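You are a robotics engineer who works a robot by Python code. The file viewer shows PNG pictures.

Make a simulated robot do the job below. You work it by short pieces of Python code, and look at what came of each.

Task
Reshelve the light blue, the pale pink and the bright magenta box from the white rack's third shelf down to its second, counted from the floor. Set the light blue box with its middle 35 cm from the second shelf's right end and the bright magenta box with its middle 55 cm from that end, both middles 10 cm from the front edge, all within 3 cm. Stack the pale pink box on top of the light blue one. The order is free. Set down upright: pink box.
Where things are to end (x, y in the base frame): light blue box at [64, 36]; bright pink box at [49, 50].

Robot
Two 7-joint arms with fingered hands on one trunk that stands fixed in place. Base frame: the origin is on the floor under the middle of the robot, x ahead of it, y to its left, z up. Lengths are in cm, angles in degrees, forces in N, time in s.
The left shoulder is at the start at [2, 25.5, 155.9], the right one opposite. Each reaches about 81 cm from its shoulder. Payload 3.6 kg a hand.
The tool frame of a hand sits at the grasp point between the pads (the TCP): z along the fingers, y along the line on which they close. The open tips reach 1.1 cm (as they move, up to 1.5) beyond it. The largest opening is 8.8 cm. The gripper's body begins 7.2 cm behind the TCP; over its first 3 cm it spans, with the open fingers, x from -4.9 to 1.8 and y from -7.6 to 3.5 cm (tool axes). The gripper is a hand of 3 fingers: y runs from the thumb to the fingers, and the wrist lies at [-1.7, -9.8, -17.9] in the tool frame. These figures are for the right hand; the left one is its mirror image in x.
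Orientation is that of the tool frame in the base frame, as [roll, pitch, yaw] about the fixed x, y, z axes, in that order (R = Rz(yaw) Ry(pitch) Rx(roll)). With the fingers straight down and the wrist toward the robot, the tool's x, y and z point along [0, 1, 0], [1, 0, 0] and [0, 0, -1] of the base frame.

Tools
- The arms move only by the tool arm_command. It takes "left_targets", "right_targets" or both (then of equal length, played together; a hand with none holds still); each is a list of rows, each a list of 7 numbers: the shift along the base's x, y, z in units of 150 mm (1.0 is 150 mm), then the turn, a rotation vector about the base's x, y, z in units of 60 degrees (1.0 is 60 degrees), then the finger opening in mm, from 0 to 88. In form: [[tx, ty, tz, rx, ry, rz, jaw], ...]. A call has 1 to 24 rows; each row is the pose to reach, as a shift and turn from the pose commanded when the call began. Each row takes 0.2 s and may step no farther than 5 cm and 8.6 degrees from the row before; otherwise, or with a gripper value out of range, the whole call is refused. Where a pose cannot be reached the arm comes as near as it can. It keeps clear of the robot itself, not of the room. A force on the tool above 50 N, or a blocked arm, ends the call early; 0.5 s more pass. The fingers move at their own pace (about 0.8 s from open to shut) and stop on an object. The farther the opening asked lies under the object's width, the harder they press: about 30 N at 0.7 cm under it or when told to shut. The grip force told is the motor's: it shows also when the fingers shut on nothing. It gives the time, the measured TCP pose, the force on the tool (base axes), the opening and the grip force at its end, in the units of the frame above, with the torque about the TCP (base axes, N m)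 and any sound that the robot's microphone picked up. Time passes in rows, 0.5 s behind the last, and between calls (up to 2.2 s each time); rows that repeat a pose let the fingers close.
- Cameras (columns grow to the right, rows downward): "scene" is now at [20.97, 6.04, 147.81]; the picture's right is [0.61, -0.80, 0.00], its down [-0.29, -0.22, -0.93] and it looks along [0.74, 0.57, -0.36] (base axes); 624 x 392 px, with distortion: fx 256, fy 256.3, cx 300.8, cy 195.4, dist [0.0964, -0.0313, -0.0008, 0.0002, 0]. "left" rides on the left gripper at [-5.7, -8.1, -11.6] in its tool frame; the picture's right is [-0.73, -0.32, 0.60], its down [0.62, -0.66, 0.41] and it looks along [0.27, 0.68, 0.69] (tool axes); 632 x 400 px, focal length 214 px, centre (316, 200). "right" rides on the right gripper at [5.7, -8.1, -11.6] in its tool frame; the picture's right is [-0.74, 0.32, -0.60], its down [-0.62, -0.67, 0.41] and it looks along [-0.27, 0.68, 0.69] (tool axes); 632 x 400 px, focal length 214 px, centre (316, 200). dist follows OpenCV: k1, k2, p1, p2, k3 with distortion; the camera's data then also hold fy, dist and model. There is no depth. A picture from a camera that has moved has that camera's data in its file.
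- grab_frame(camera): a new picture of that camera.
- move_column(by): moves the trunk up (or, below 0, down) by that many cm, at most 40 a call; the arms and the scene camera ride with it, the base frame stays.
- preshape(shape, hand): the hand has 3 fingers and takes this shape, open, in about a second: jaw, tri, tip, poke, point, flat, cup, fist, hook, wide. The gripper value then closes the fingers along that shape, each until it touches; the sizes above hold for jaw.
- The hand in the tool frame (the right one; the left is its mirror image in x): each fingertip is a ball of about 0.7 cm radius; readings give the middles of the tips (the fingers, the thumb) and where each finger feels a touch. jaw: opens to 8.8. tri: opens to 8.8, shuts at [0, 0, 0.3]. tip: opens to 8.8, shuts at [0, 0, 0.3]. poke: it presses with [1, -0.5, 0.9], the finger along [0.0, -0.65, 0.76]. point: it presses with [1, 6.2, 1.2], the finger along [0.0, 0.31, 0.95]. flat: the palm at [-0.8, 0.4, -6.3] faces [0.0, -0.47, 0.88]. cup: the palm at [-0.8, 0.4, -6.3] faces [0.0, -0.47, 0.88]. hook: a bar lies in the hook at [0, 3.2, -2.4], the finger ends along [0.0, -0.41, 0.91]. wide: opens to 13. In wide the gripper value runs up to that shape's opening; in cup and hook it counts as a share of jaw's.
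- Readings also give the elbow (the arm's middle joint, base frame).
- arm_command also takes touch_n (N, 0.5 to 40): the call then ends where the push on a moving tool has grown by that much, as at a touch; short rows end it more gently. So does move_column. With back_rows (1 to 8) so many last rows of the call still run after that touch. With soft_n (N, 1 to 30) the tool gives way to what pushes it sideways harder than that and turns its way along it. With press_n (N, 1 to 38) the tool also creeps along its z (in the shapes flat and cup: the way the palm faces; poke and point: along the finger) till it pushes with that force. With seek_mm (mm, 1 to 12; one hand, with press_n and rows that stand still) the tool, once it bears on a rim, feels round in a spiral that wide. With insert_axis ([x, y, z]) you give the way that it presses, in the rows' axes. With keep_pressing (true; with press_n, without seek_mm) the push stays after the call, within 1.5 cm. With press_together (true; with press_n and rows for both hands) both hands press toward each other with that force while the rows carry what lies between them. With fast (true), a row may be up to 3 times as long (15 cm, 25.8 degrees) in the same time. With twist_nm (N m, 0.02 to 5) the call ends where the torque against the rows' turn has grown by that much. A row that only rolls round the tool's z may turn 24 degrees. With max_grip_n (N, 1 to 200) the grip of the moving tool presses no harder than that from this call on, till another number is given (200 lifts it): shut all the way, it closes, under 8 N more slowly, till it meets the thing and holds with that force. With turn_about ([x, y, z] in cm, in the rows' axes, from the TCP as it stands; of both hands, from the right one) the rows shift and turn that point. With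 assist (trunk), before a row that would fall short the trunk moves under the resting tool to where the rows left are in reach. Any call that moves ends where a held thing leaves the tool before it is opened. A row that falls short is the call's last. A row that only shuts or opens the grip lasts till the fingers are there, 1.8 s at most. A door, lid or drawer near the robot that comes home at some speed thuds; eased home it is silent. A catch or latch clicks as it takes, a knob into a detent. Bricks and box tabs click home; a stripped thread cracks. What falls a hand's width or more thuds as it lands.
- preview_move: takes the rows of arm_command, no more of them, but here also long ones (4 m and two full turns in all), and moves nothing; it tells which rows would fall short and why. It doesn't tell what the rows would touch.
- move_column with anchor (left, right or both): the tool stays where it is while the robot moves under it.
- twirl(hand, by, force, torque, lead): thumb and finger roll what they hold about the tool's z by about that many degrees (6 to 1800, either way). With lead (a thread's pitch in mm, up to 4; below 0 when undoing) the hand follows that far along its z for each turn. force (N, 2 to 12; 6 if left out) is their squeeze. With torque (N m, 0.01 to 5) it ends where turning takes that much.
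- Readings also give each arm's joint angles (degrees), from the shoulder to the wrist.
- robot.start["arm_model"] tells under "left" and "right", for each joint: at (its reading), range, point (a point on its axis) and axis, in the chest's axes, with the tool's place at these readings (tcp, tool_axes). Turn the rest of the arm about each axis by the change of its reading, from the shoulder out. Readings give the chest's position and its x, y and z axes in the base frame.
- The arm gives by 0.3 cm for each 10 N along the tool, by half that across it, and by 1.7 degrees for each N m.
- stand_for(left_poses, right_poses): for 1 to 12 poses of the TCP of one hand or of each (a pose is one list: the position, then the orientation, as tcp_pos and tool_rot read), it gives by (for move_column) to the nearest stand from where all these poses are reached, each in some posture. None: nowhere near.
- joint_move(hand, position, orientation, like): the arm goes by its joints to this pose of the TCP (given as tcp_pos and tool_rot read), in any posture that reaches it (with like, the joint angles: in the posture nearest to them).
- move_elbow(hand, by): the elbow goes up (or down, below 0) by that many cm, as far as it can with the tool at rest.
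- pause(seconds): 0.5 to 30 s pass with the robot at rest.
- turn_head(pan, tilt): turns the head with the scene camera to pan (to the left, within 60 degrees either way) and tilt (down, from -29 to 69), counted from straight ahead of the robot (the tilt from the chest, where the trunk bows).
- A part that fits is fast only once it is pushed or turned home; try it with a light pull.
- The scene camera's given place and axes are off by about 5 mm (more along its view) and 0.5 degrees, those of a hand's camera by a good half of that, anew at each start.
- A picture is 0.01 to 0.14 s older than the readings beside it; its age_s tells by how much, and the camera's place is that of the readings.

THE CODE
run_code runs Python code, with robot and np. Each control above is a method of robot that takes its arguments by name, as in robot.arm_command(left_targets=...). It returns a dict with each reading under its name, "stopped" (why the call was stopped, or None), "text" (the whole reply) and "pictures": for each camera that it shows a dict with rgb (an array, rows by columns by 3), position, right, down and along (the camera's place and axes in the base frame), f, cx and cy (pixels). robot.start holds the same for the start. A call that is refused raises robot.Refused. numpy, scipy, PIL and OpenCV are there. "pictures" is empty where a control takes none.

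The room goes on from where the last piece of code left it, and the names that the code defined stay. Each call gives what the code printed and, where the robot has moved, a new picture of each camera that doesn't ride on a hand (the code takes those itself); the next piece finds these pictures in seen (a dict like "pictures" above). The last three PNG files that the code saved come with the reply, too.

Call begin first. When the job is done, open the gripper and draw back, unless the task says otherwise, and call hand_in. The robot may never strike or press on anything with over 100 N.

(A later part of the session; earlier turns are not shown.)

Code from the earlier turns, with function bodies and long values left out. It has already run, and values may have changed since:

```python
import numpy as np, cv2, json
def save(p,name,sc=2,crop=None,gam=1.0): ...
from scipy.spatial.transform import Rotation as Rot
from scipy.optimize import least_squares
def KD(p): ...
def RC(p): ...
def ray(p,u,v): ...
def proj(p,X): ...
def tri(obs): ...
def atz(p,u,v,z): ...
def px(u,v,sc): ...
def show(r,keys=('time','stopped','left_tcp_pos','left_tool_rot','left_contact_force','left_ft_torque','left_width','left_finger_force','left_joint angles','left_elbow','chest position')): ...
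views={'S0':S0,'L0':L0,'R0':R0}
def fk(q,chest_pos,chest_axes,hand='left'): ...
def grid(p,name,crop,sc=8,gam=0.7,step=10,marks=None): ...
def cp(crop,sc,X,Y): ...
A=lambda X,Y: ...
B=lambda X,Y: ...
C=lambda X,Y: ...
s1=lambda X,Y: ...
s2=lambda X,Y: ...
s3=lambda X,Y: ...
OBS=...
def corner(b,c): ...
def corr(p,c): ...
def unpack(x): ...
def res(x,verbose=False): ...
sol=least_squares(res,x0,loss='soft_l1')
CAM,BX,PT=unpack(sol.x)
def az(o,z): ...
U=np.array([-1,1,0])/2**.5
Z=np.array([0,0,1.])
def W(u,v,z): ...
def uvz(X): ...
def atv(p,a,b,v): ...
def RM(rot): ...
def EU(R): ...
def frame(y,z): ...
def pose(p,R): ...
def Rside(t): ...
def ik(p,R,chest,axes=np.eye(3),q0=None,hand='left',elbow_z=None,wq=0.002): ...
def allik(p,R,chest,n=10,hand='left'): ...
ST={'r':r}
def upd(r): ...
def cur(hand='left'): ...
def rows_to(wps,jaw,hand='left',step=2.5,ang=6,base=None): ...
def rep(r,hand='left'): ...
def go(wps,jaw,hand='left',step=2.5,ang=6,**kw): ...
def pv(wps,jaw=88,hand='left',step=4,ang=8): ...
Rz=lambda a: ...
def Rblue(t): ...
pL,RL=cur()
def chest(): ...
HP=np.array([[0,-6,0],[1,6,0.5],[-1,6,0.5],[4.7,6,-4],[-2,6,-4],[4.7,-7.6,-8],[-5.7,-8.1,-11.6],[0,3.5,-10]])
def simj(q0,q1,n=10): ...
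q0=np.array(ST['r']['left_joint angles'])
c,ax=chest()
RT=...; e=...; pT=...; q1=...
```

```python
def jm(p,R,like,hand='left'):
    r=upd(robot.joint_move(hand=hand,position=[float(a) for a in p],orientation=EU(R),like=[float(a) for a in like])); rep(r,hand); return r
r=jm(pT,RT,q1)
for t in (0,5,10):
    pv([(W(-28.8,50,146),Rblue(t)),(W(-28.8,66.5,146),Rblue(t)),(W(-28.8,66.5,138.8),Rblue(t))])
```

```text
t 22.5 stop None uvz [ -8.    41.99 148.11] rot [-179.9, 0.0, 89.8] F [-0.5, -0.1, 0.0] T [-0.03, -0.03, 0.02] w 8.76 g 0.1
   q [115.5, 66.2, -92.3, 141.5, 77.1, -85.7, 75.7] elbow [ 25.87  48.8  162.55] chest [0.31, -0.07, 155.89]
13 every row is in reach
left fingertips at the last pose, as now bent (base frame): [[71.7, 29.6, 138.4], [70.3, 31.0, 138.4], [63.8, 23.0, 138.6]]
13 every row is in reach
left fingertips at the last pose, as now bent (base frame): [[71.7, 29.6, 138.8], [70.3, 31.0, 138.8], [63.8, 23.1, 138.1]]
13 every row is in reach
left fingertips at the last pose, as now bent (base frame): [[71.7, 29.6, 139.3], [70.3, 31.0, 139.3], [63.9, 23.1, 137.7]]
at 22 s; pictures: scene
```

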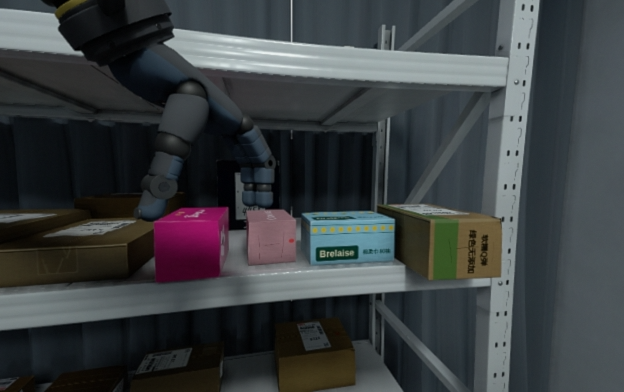

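```python
r=go([(W(-28.8,47,146),Rblue(20))],88)
r=upd(robot.preshape(shape='wide',hand='left')); rep(r); print(r['left_fingertips'])
def snap(cam,name=None,sc=2,gam=0.7,key=None):
    p=robot.grab_frame(camera=cam)['pictures'][cam]
    if key: views[key]=p
    if name: save(p,name,sc,gam=gam)
    return corr(p,CAM[cam[0].upper()])
# aim right camera higher
pR,RR=cur('right')
camR=corr(views['R1'],CAM['R'])
d0=ray(camR,170,150)[1]; d1=W(-25,55,150)-camR['position']; d1/=np.linalg.norm(d1)
ax_=np.cross(d0,d1); ang=np.arcsin(np.linalg.norm(ax_)); print(np.degrees(ang))
RR2=Rot.from_rotvec(ax_/np.linalg.norm(ax_)*ang).as_matrix()@RR
pv([(pR,RR2)],hand='right')
snap('left','a.png',key='L1')
```

```text
t 24.9 stop None uvz [-28.91  47.01 145.84] rot [159.9, 0.0, 135.3] F [-0.5, 0.2, -0.1] T [0.01, 0.01, 0.01] w 8.76 g 0.0
   q [112.0, 12.2, -110.7, 93.7, 62.4, -104.5, 120.5] elbow [ -1.33  42.5  166.8 ] chest [0.36, -0.1, 155.77]
   ! left joints allow a turn about the tool's z of: [210.0, -90.0]
t 25.8 stop None uvz [-28.9   46.99 145.82] rot [159.9, 0.0, 135.3] F [-0.4, 0.3, 0.4] T [-0.02, -0.04, -0.02] w 12.89 g 0.2
   q [112.0, 12.4, -110.7, 93.9, 62.3, -104.5, 120.6] elbow [ -1.39  43.06 166.4 ] chest [0.38, -0.14, 155.77]
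[[-0.98, 7.17, -1.11], [1.02, 7.17, -1.15], [0.25, -7.09, -1.17]]
31.25062170693728
4 every row is in reach
right fingertips at the last pose, as now bent (base frame): [[41.2, -22.0, 165.5], [42.4, -23.6, 165.2], [34.0, -27.4, 160.6]]
at 26 s; pictures: scene, a.png
```

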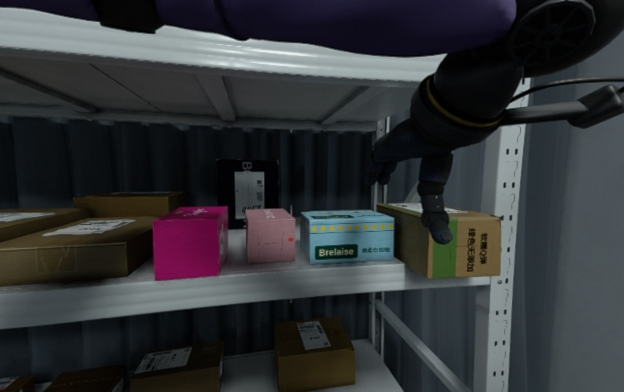

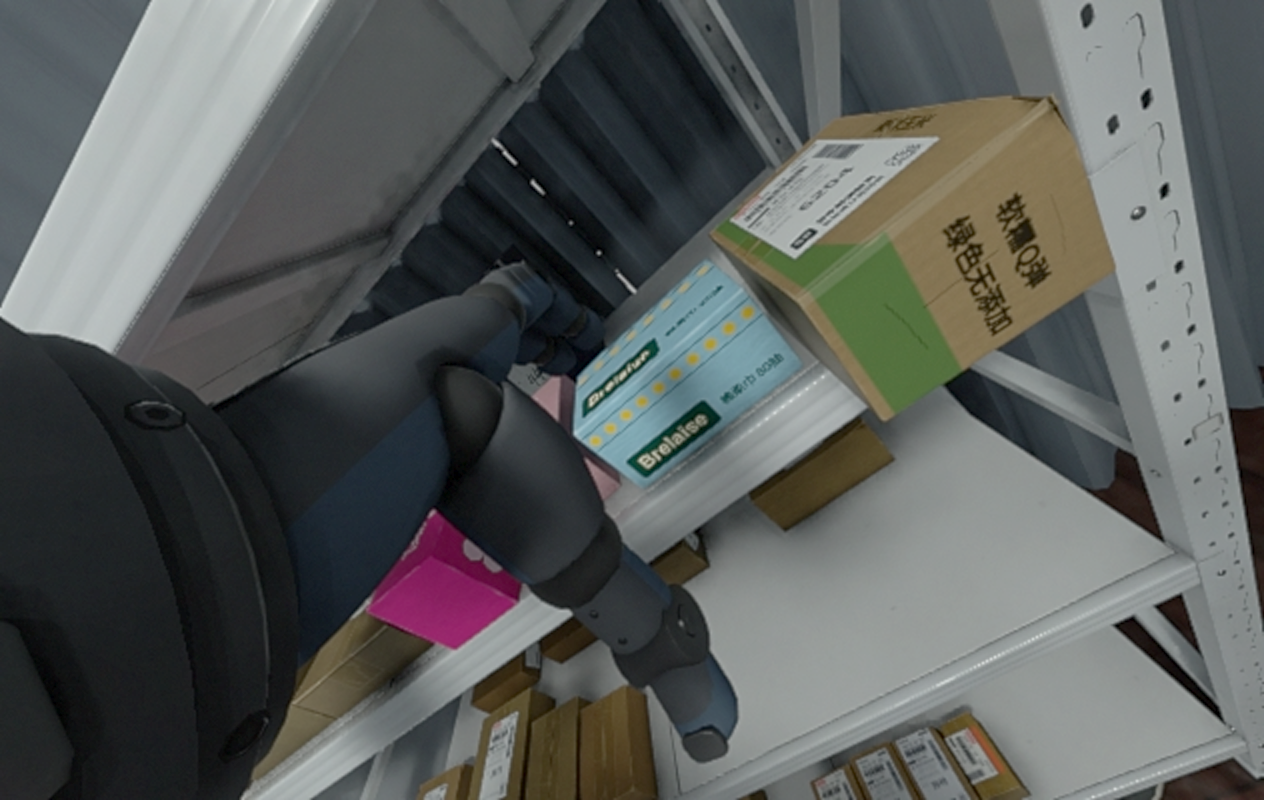

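```python
r=go([(pR,RR2)],88,hand='right')
def boxlines(b):
    E=[('flb','frb'),('frb','brb'),('brb','blb'),('blb','flb'),('flt','frt'),('frt','brt'),('brt','blt'),('blt','flt'),('flb','flt'),('frb','frt'),('blb','blt'),('brb','brt')]
    return [np.linspace(corner(b,a),corner(b,c),5) for a,c in E]
def edge(v,z): return np.array([W(u,v,z) for u in np.linspace(-54,15,20)])
def marks():
    m=sum([boxlines(b) for b in BX.values()],[])+[edge(59.8,165.5),edge(59.8,134.5),edge(59.8,86.3)]
    return m
pr=snap('right',key='R2'); pl=corr(views['L1'],CAM['L'])
p,T,P,A_=fk(ST['r']['left_joint angles'],*chest())
grid(pr,'a.png',(0,0,400,300),4,step=20,marks=marks()+[P[[3,5]],P[[5]],np.array([P[5],p])])
grid(pl,'b.png',(160,40,620,380),4,step=20,marks=marks())
```

```text
t 28.0 stop None uvz [-44.75   8.84 163.13] rot [150.7, -8.2, 125.0] F [-0.1, 0.6, 0.1] T [0.01, -0.02, -0.02] w 8.73 g 0.1
   q [111.3, 82.2, -72.2, 127.8, -78.6, 53.0, -154.9] elbow [-45.29 -33.92 159.48] chest [0.34, -0.27, 155.63]
   ! right joints allow a turn about the tool's z of: [340.0, -10.0]
at 28 s; pictures: scene, a.png, b.png
```

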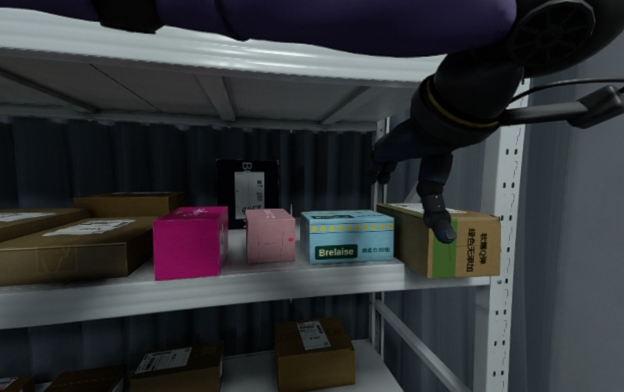

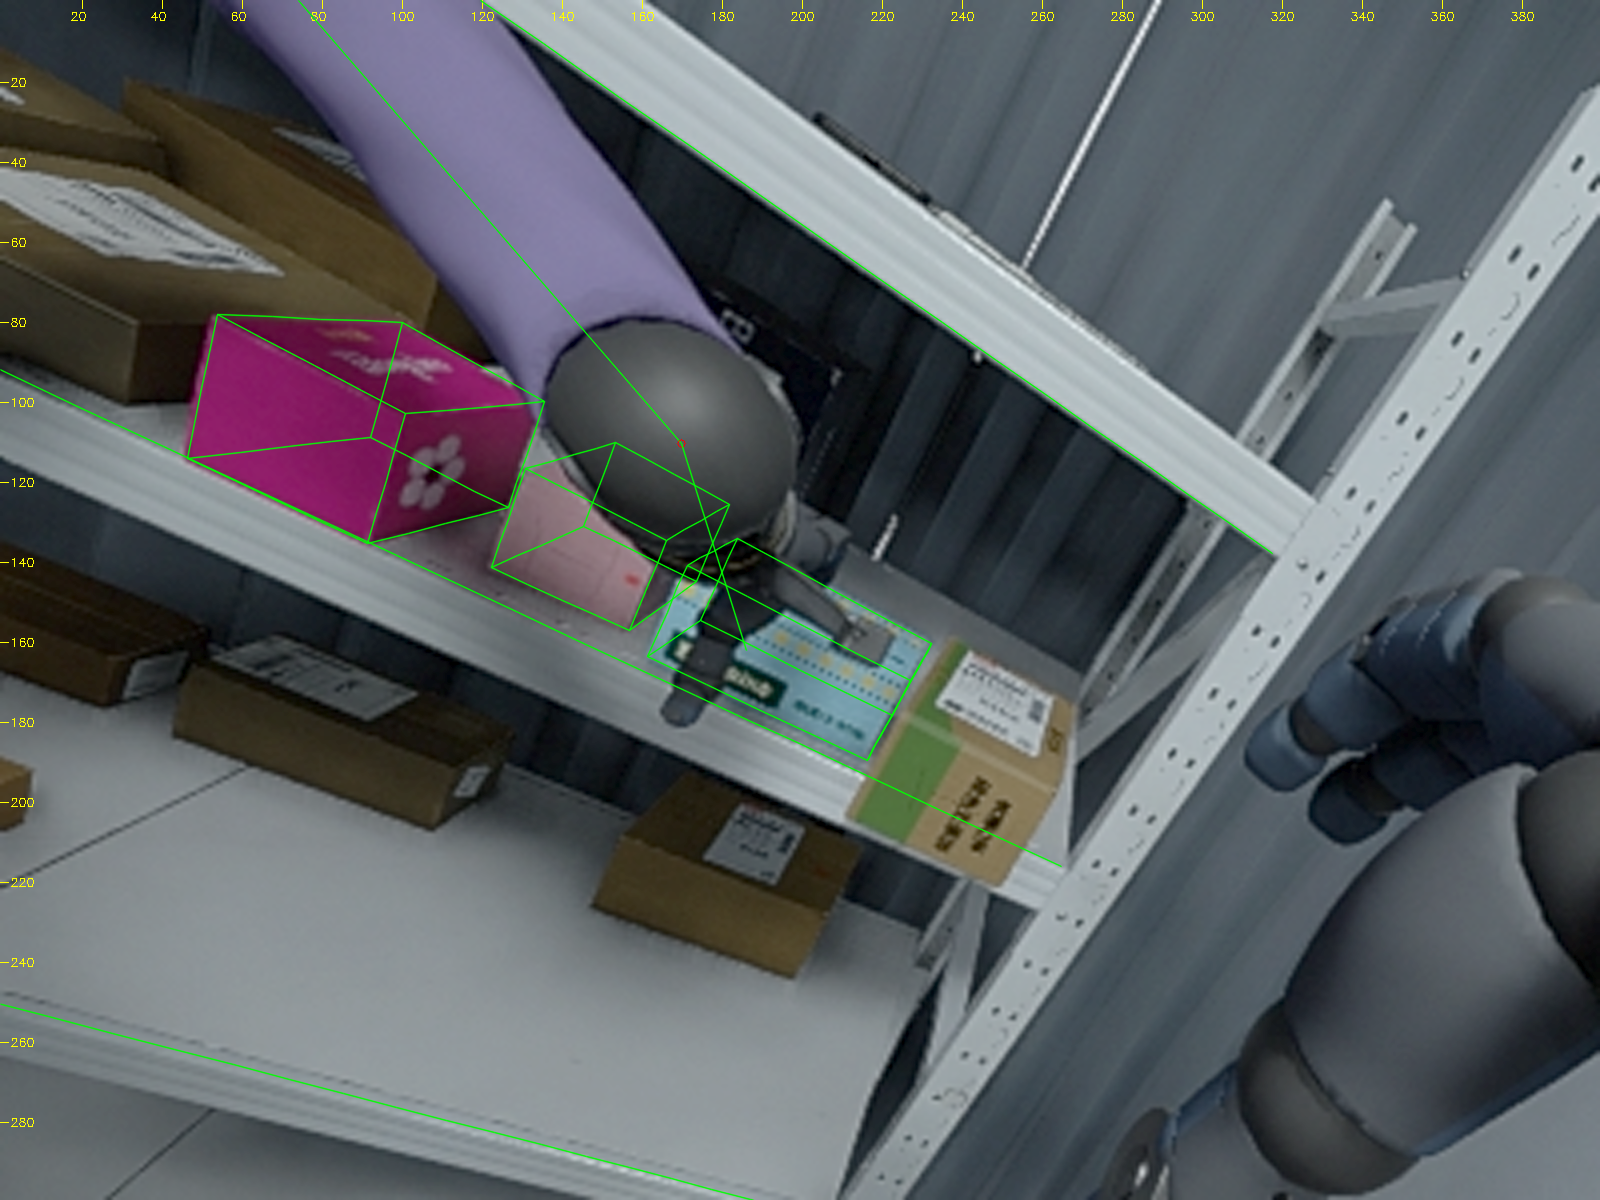

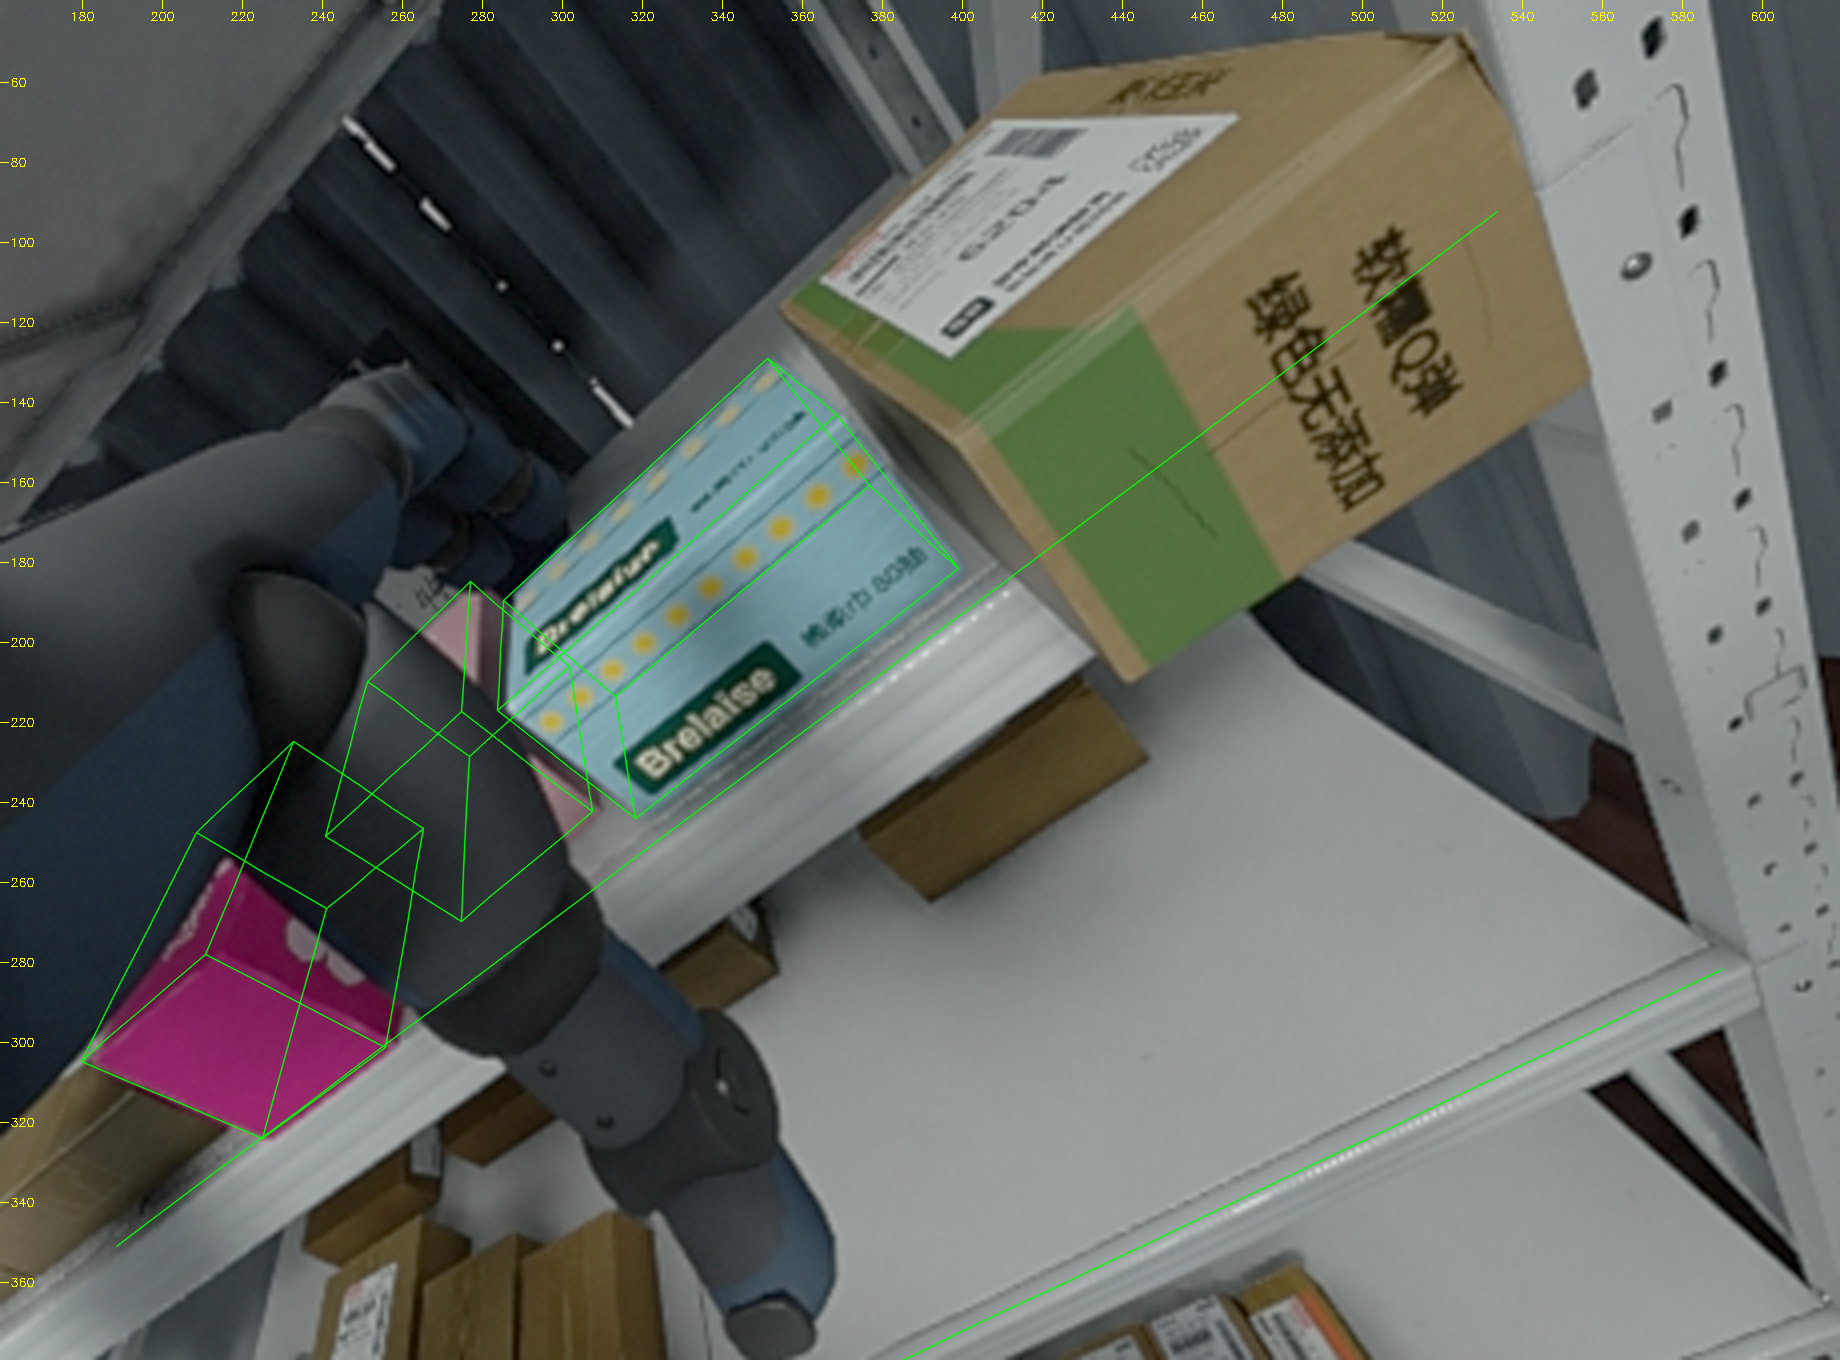

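```python
Rp=frame(-U,-Z)
pv([(W(-14,44,146),Rp)],jaw=130)
r=go([(W(-14,44,146),Rp)],130)
r=upd(robot.turn_head(pan=38,tilt=0))
def toolmarks(w,depth,half=4.6):
    p,R=cur(); m=[]
    for d in (0,1,2,3,4,5): m.append(np.array([p+R@np.array([0,y,-d]) for y in (-half,half)]))
    for t in ST['r']['left_fingertips']: m.append(np.array([p+R@np.array(t)]))
    return m
ps=snap('scene'); grid(ps,'a.png',(190,50,430,260),5,gam=0.5,step=20,marks=toolmarks(0,0))
r=go([cur()]*4,92); print(r['left_fingertips'])
ps=snap('scene'); grid(ps,'b.png',(190,50,430,260),5,gam=0.5,step=20,marks=toolmarks(0,0))
```

```text
12 every row is in reach
left fingertips at the last pose, as now bent (base frame): [[45.4, 15.5, 147.2], [46.8, 16.9, 147.2], [35.9, 26.4, 147.4]]
t 31.8 stop None uvz [-13.97  44.07 146.14] rot [179.9, 0.4, 45.2] F [-0.7, 0.1, -0.1] T [-0.01, 0.03, 0.0] w 12.96 g 0.1
   q [119.5, 63.2, -108.7, 122.2, 96.4, -53.5, 14.9] elbow [ 25.14  48.75 163.27] chest [0.4, -0.05, 155.98]
   ! left joints allow a turn about the tool's z of: [180.0, -170.0]
t 34.6 stop None uvz [-13.97  44.08 146.13] rot [179.9, 0.4, 45.2] F [0.5, -0.1, 0.4] T [0.02, 0.0, 0.0] w 8.97 g 0.1
   q [119.5, 63.2, -108.7, 122.2, 96.4, -53.6, 15.0] elbow [ 25.14  48.75 163.27] chest [0.4, -0.04, 155.98]
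   ! left joints allow a turn about the tool's z of: [180.0, -170.0]
[[-1.02, 5.25, 0.29], [1.05, 5.34, 0.2], [0.03, -5.47, 0.05]]
at 35 s; pictures: scene, a.png, b.png
```

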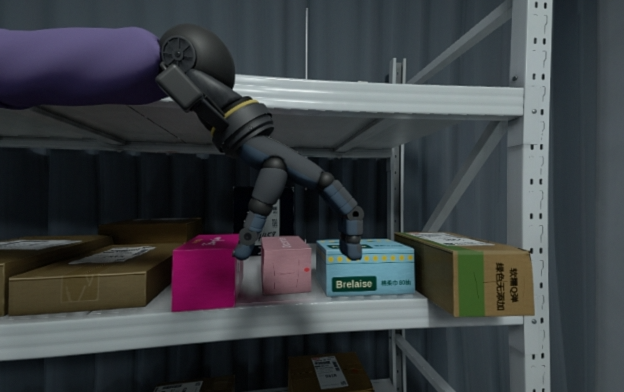

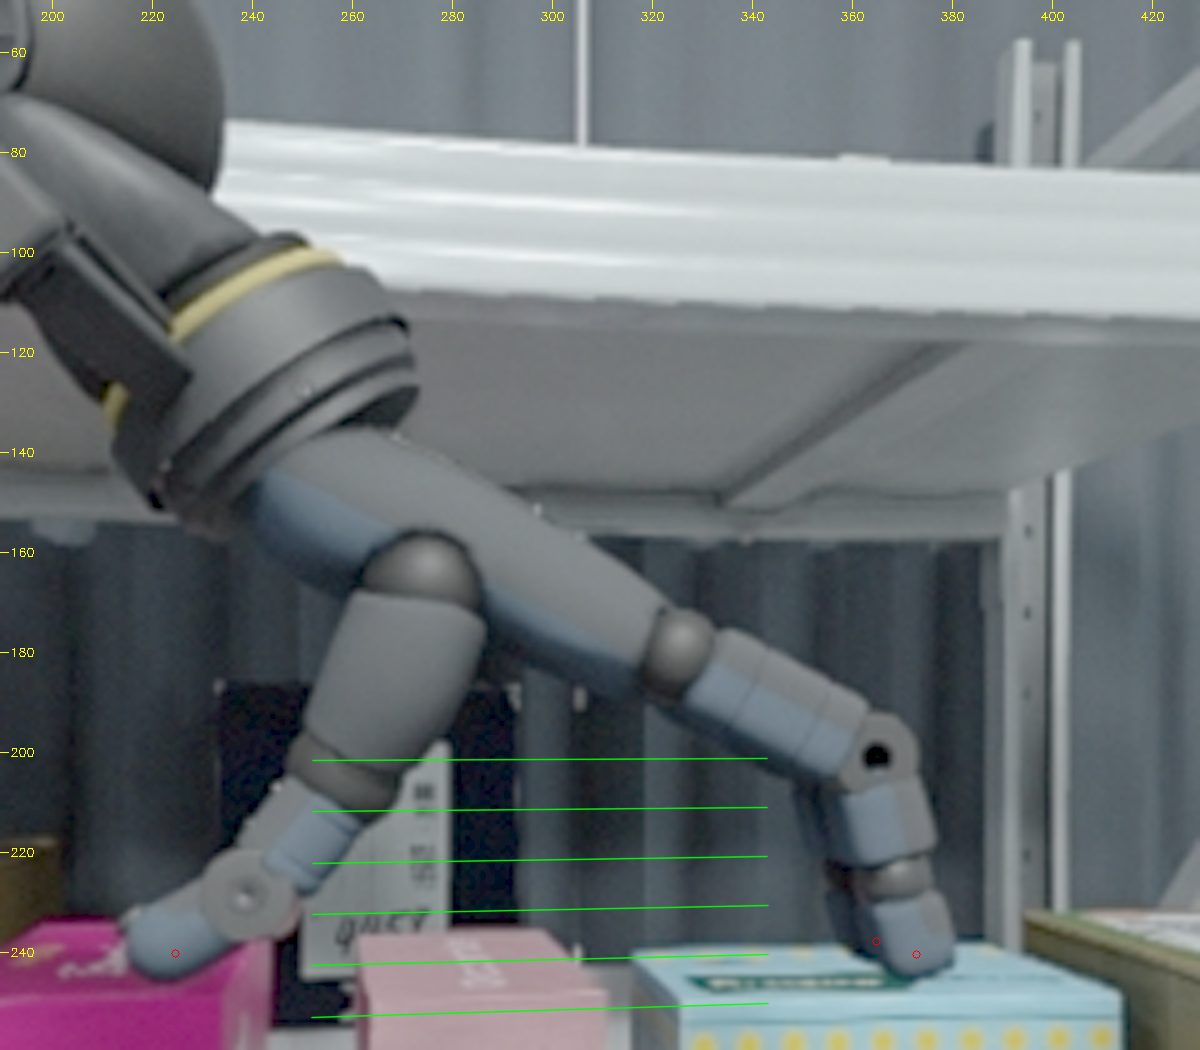

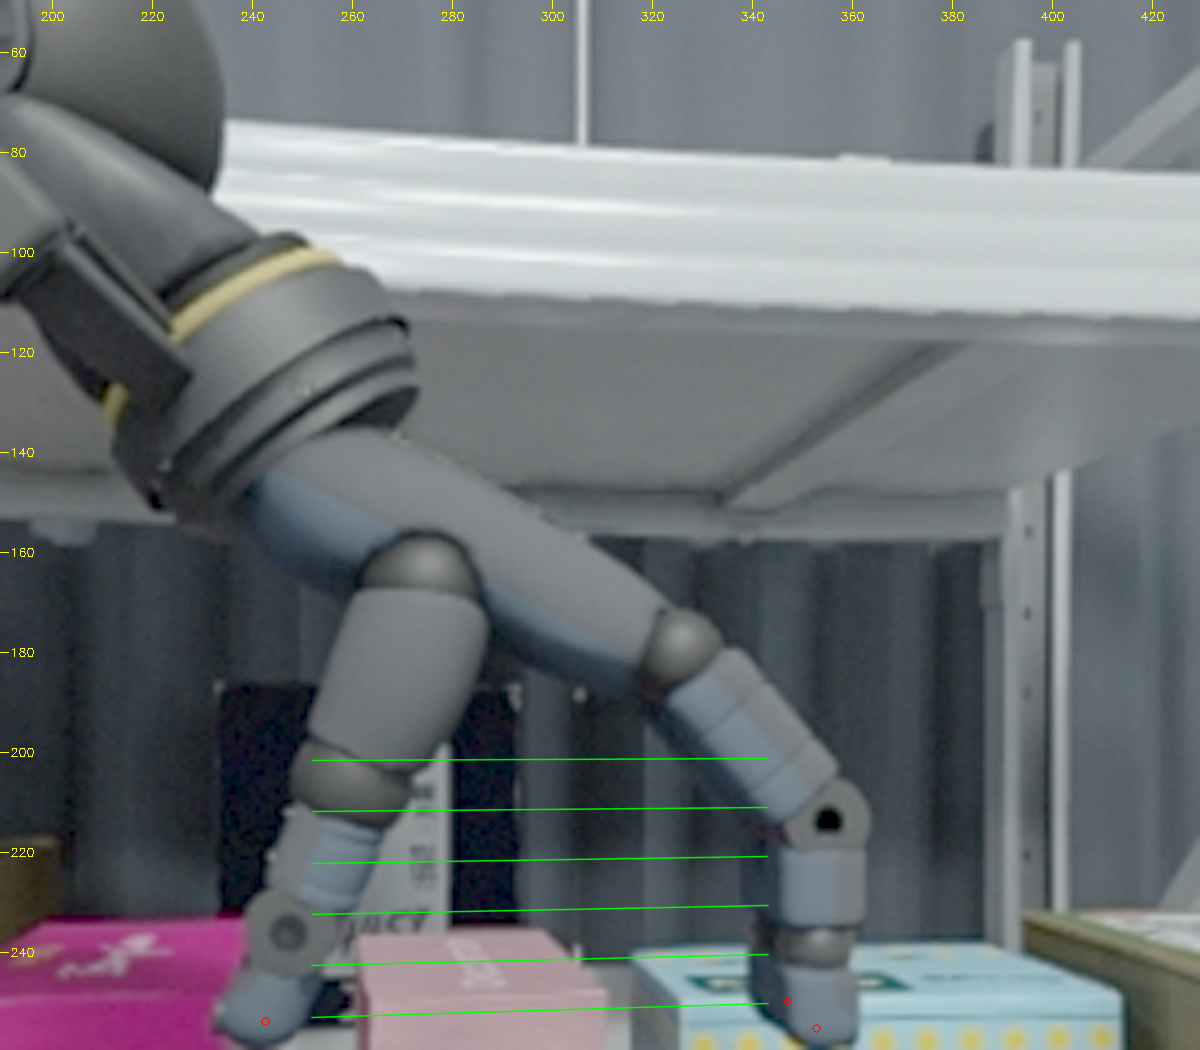

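```python
r=go([(W(-28.8,47,145),Rblue(20))],130)
pv([(W(-28.8,58,143),Rblue(20)),(W(-28.8,65.7,142.7),Rblue(20)),(W(-28.8,65.75,139.8),Rblue(0))],jaw=130)
r=go([(W(-28.8,58,143),Rblue(20))],130,step=1.5,touch_n=5)
r=go([(W(-28.8,65.7,142.7),Rblue(20))],130,step=1,touch_n=5)
r=upd(robot.turn_head(pan=25,tilt=5))
def clear():
    p,T,P,A_=fk(ST['r']['left_joint angles'],*chest()); L=uvz(np.linspace(P[3],P[5],30))
    out=[]
    for z0,z1 in((165.5,170.2),(129.5,134.5),(81.3,86.3)):
        dv=np.maximum(59.8-L[:,1],0); dz=np.maximum(np.maximum(z0-L[:,2],L[:,2]-z1),0); out.append(np.hypot(dv,dz).min())
    print('wrist',uvz(P[5]),'forearm axis to beams',np.round(out,1))
clear()
pl=snap('left',key='L2'); grid(pl,'a.png',(160,40,560,400),4,step=20,marks=marks(),gam=0.6)
ps=snap('scene'); grid(ps,'b.png',(160,40,460,300),5,step=20,gam=0.6)
```

```text
t 38.8 stop None uvz [-28.7   46.89 144.84] rot [159.9, -0.5, 134.7] F [-0.6, -0.2, -0.4] T [-0.01, 0.04, -0.02] w 12.95 g 0.1
   q [111.5, 12.3, -111.6, 94.3, 62.0, -103.6, 121.0] elbow [ -1.35  43.03 166.36] chest [0.38, -0.13, 155.66]
   ! left joints allow a turn about the tool's z of: [210.0, -90.0]
8 every row is in reach
left fingertips at the last pose, as now bent (base frame): [[72.7, 30.6, 141.0], [71.3, 32.0, 141.0], [61.9, 21.2, 141.2]]
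t 44.3 stop None uvz [-28.77  57.95 142.93] rot [160.2, 0.1, 135.2] F [-0.1, -0.2, 0.0] T [0.04, 0.01, -0.01] w 12.95 g 0.0
   q [108.5, 18.4, -116.8, 82.0, 55.9, -89.8, 110.8] elbow [  1.13  45.04 164.35] chest [0.39, -0.08, 155.67]
   ! left joints allow a turn about the tool's z of: [150.0, -60.0]
t 47.8 stop None uvz [-28.87  65.82 142.83] rot [160.2, 0.1, 135.2] F [0.5, 0.0, -0.4] T [-0.02, 0.02, -0.02] w 12.95 g 0.1
   q [105.3, 19.0, -117.8, 66.7, 54.6, -79.2, 100.3] elbow [  1.31  45.9  162.72] chest [0.44, -0.06, 155.85]
   ! left joints allow a turn about the tool's z of: [120.0, -40.0]
wrist [-27.14  50.32 156.59] forearm axis to beams [12.9 24.  70.9]
at 49 s; pictures: scene, a.png, b.png
```

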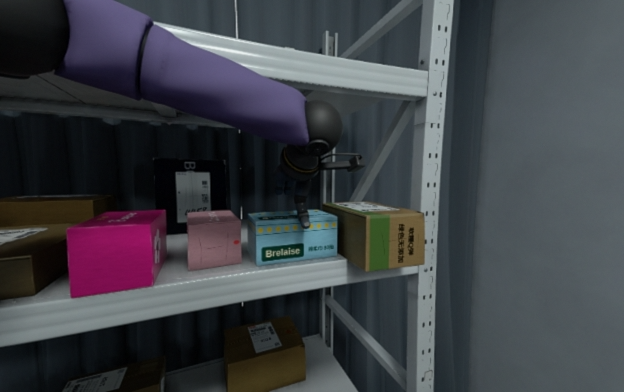

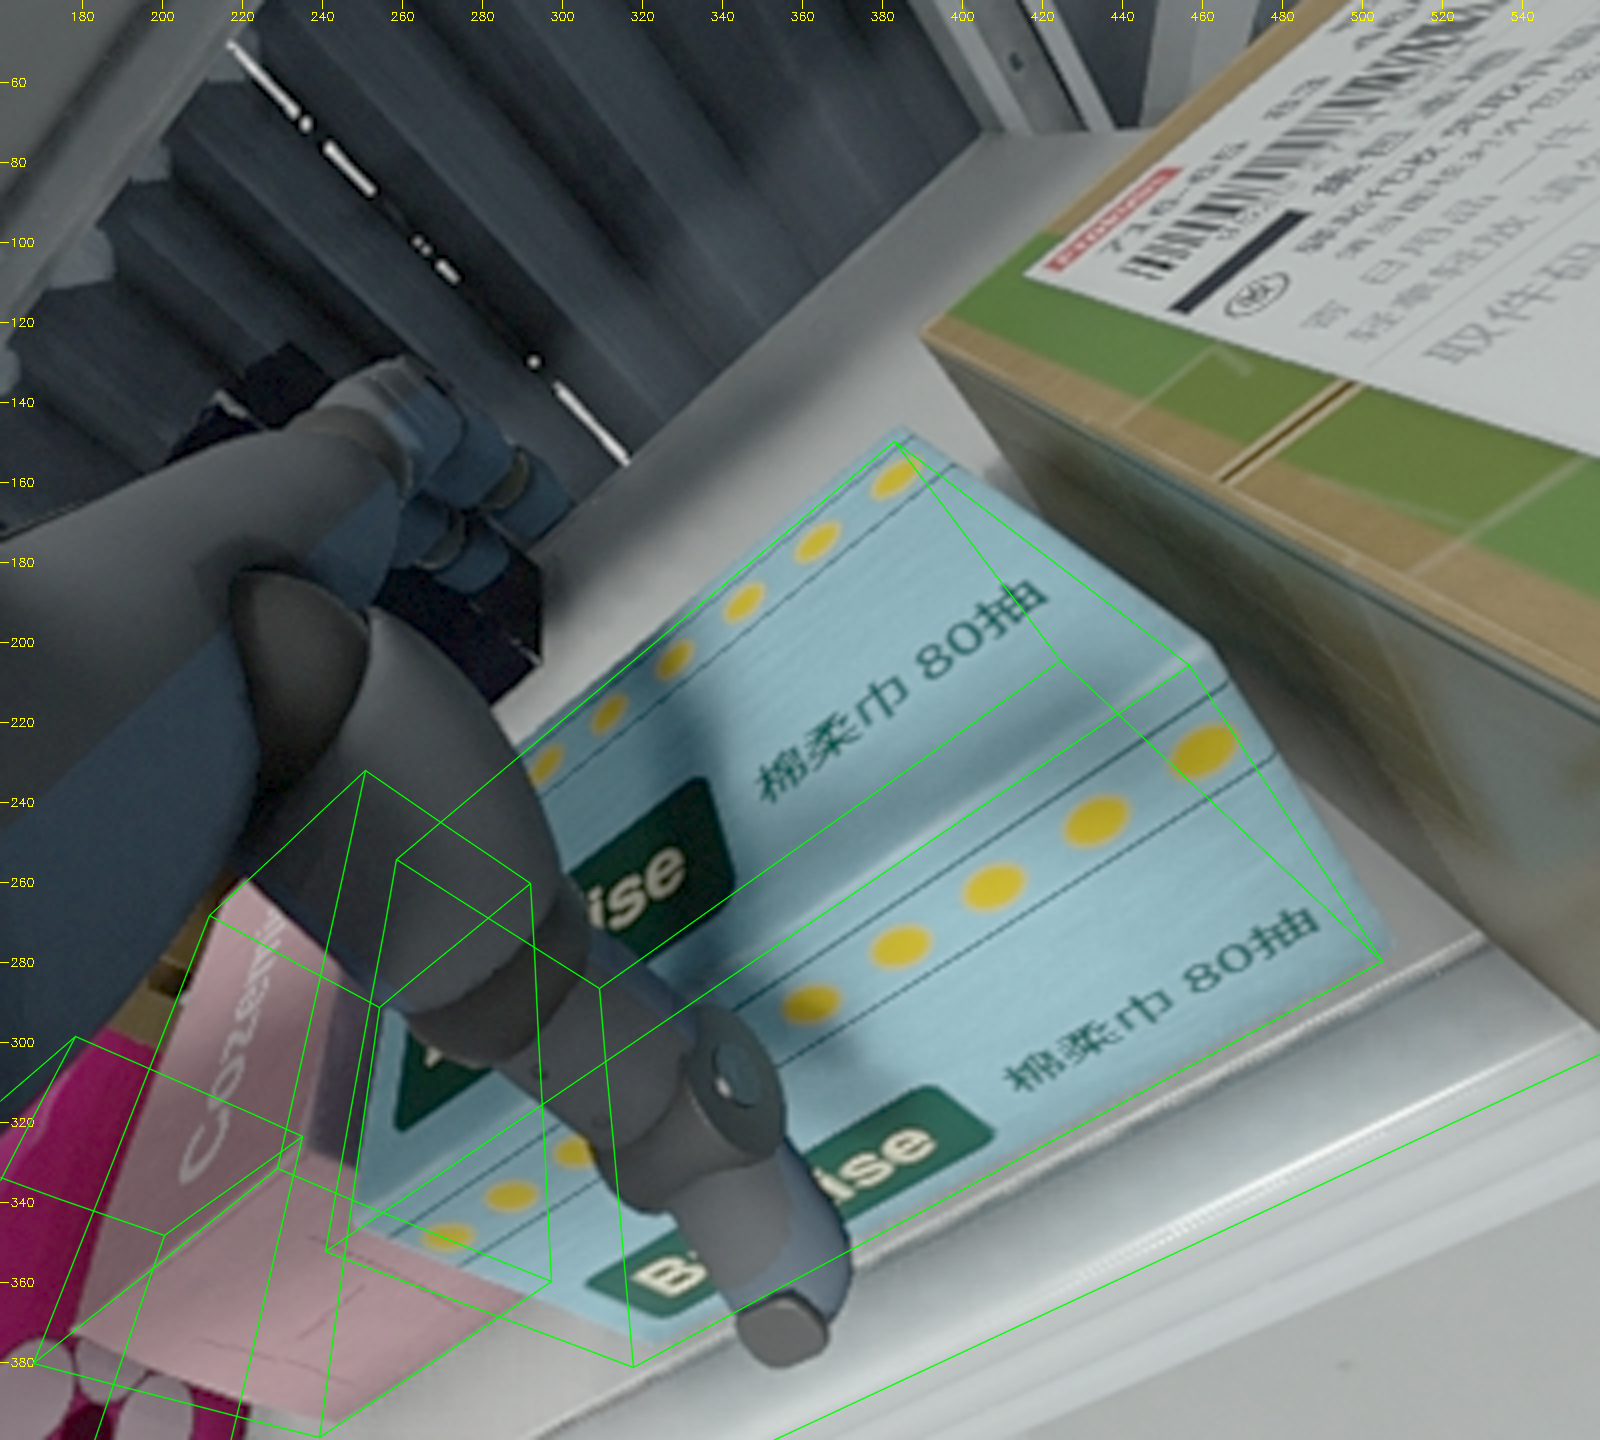

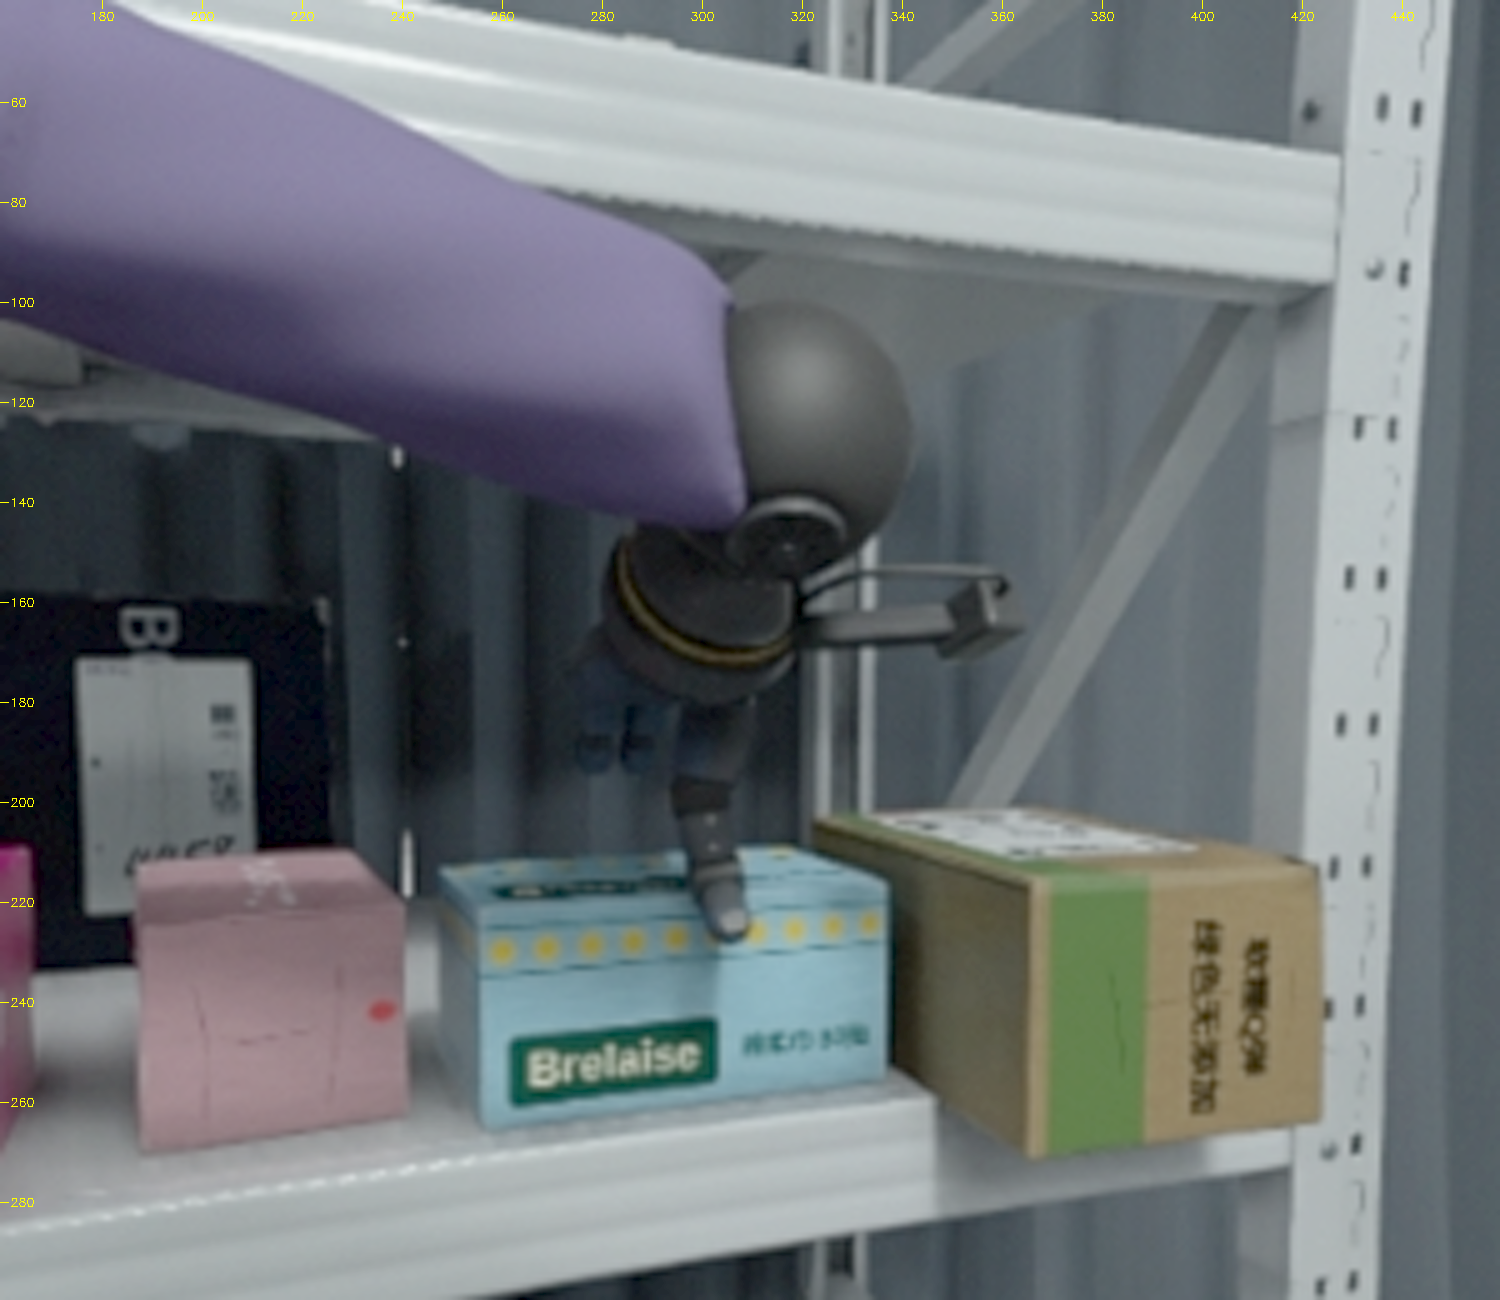

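```python
l1=lambda X,Y:('L1',*cp((160,40),4,X,Y)); l2=lambda X,Y:('L2',*cp((160,40),4,X,Y)); r2=lambda X,Y:('R2',*cp((0,0),4,X,Y))
add={('blue','frt'):[l2(1209,645),l1(843,412)],('blue','brt'):[l2(900,426),l1(768,358)],('blue','frb'):[l2(1390,946),l1(961,566),r2(868,758)],
('blue','flt'):[l2(351,1221),l1(505,705)],('blue','flb'):[l2(656,1345),l1(643,815),r2(648,656)],('blue','blt'):[l1(510,598)],
('pink','flt'):[l2(74,1330)],('pink','flb'):[l2(345,1425),r2(492,568)],('pink','frb'):[r2(630,629)],
('mag','flt'):[l1(90,1053),r2(213,314)],('mag','flb'):[l1(272,1141),r2(187,457)],('mag','frb'):[r2(368,543)],('mag','brt'):[r2(543,401)],
('pt','greenblt'):[l2(920,333),l1(780,310)],('pt','greenflb'):[l1(1130,685),r2(848,816)],('pt','reddot'):[r2(633,580)]}
for k,v in add.items(): OBS.setdefault(k,[]).extend(v)
sol=least_squares(res,sol.x,loss='soft_l1'); res(sol.x,True)
CAM,BX,PT=unpack(sol.x); print(CAM)
for k,b in BX.items(): print(k,uvz([b[0],b[1],b[6]]),b[2:6])
print({k:uvz(v) for k,v in PT.items()})
```

```text
mag flt S1 [-0.02 -2.8 ]
mag frt S1 [ 1.13 -1.89]
mag flb L1 [-0.13 -1.75]
pink flt L2 [-2.3   1.79]
pink flb L2 [-0.83 -2.67]
blue frt L2 [-1.48  0.01]
blue frb L0 [0.05 2.25]
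blue frb S1 [-1.25  1.03]
pt greenflb L1 [-1.2  -2.22]
{'S': array([ 0.2 , -0.26, -0.15,  0.38, -0.45,  0.14]), 'L': array([-0.19,  0.34, -0.58,  0.19, -0.25, -0.24]), 'R': array([ 0.26, -0.05, -0.47,  0.26, -0.1 ,  0.16])}
mag [ -1.45  66.83 134.32] [44.33  8.86 13.94  9.06]
pink [-14.16  70.89 134.32] [48.07  8.49 13.33  7.7 ]
blue [-28.93  66.68 134.32] [45.14 15.86  9.43  7.84]
{'reddot': array([-17.87,  64.23, 138.24]), 'sh2fr': array([-54.14,  60.76,  86.21]), 'socket': array([-142.46,   94.9 ,   38.14]), 'redbit': array([-66.62,  30.32,   0.3 ]), 'blackbr': array([-18.4 ,  92.76, 134.18]), 'greenblt': array([-38.24,  71.6 , 143.47]), 'greenflb': array([-37.67,  53.49, 134.22])}
at 49 s; pictures: none, as the robot has not moved
```

```python
r=go([(W(-28.95,66.0,141.3),Rblue(10)),(W(-28.95,65.95,139.6),Rblue(0))],130,step=0.7,ang=2.5,touch_n=4)
clear(); print(r['text'])
pl=snap('left'); grid(pl,'a.png',(160,40,560,400),3,step=20,marks=marks(),gam=0.6)
```

```text
t 51.0 stop None uvz [-28.96  65.99 139.52] rot [-179.9, 0.0, 134.8] F [0.7, 0.1, 0.1] T [-0.01, -0.01, 0.0] w 12.95 g 0.0
   q [99.5, 18.0, -108.8, 50.3, 70.4, -75.8, 81.5] elbow [  0.18  45.94 160.04] chest [0.46, -0.06, 155.84]
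   ! left joints allow a turn about the tool's z of: [90.0, -20.0]
wrist [-27.19  55.94 157.72] forearm axis to beams [ 8.7 23.5 71.5]
time: 51.0
left_tcp_pos: [67.14, 26.19, 139.52]
left_tool_rot: [-179.9, 0.0, 134.8]
left_contact_force: [0.7, 0.1, 0.1]
left_ft_torque: [-0.01, -0.01, 0.0]
left_width: 12.95
left_finger_force: 0.0
left_shape: wide
left_fingertips: [[-0.98, 7.16, -1.1], [1.09, 7.21, -1.1], [0.02, -7.12, -1.34]]
left_joint angles: [99.5, 18.0, -108.8, 50.3, 70.4, -75.8, 81.5]
left_elbow: [32.36, 32.61, 160.04]
right_tcp_pos: [37.93, -25.21, 163.06]
right_tool_rot: [150.7, -8.0, 124.9]
right_contact_force: [-0.2, 0.7, 0.4]
right_ft_torque: [0.0, 0.0, 0.0]
right_width: 8.73
right_finger_force: 0.1
right_shape: jaw
right_fingertips: [[1.03, 5.09, 0.25], [-1.02, 5.05, 0.29], [0.06, -5.1, 0.1]]
right_joint angles: [111.1, 82.3, -72.2, 128.0, -78.8, 52.8, -154.8]
right_elbow: [8.22, -56.15, 159.02]
left joints allow a turn about the tool's z of: [90.0, -20.0]
trunk travel left (down, up): [-70.0, 5.7]
chest position: [0.46, -0.06, 155.84]
chest axes: [[1.0, 0.0, -0.0035], [0.0, 1.0, 0.0007], [0.0035, -0.0007, 1.0]]
head pan, tilt: [25.0, 4.9]
at 51 s; pictures: scene, a.png
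```

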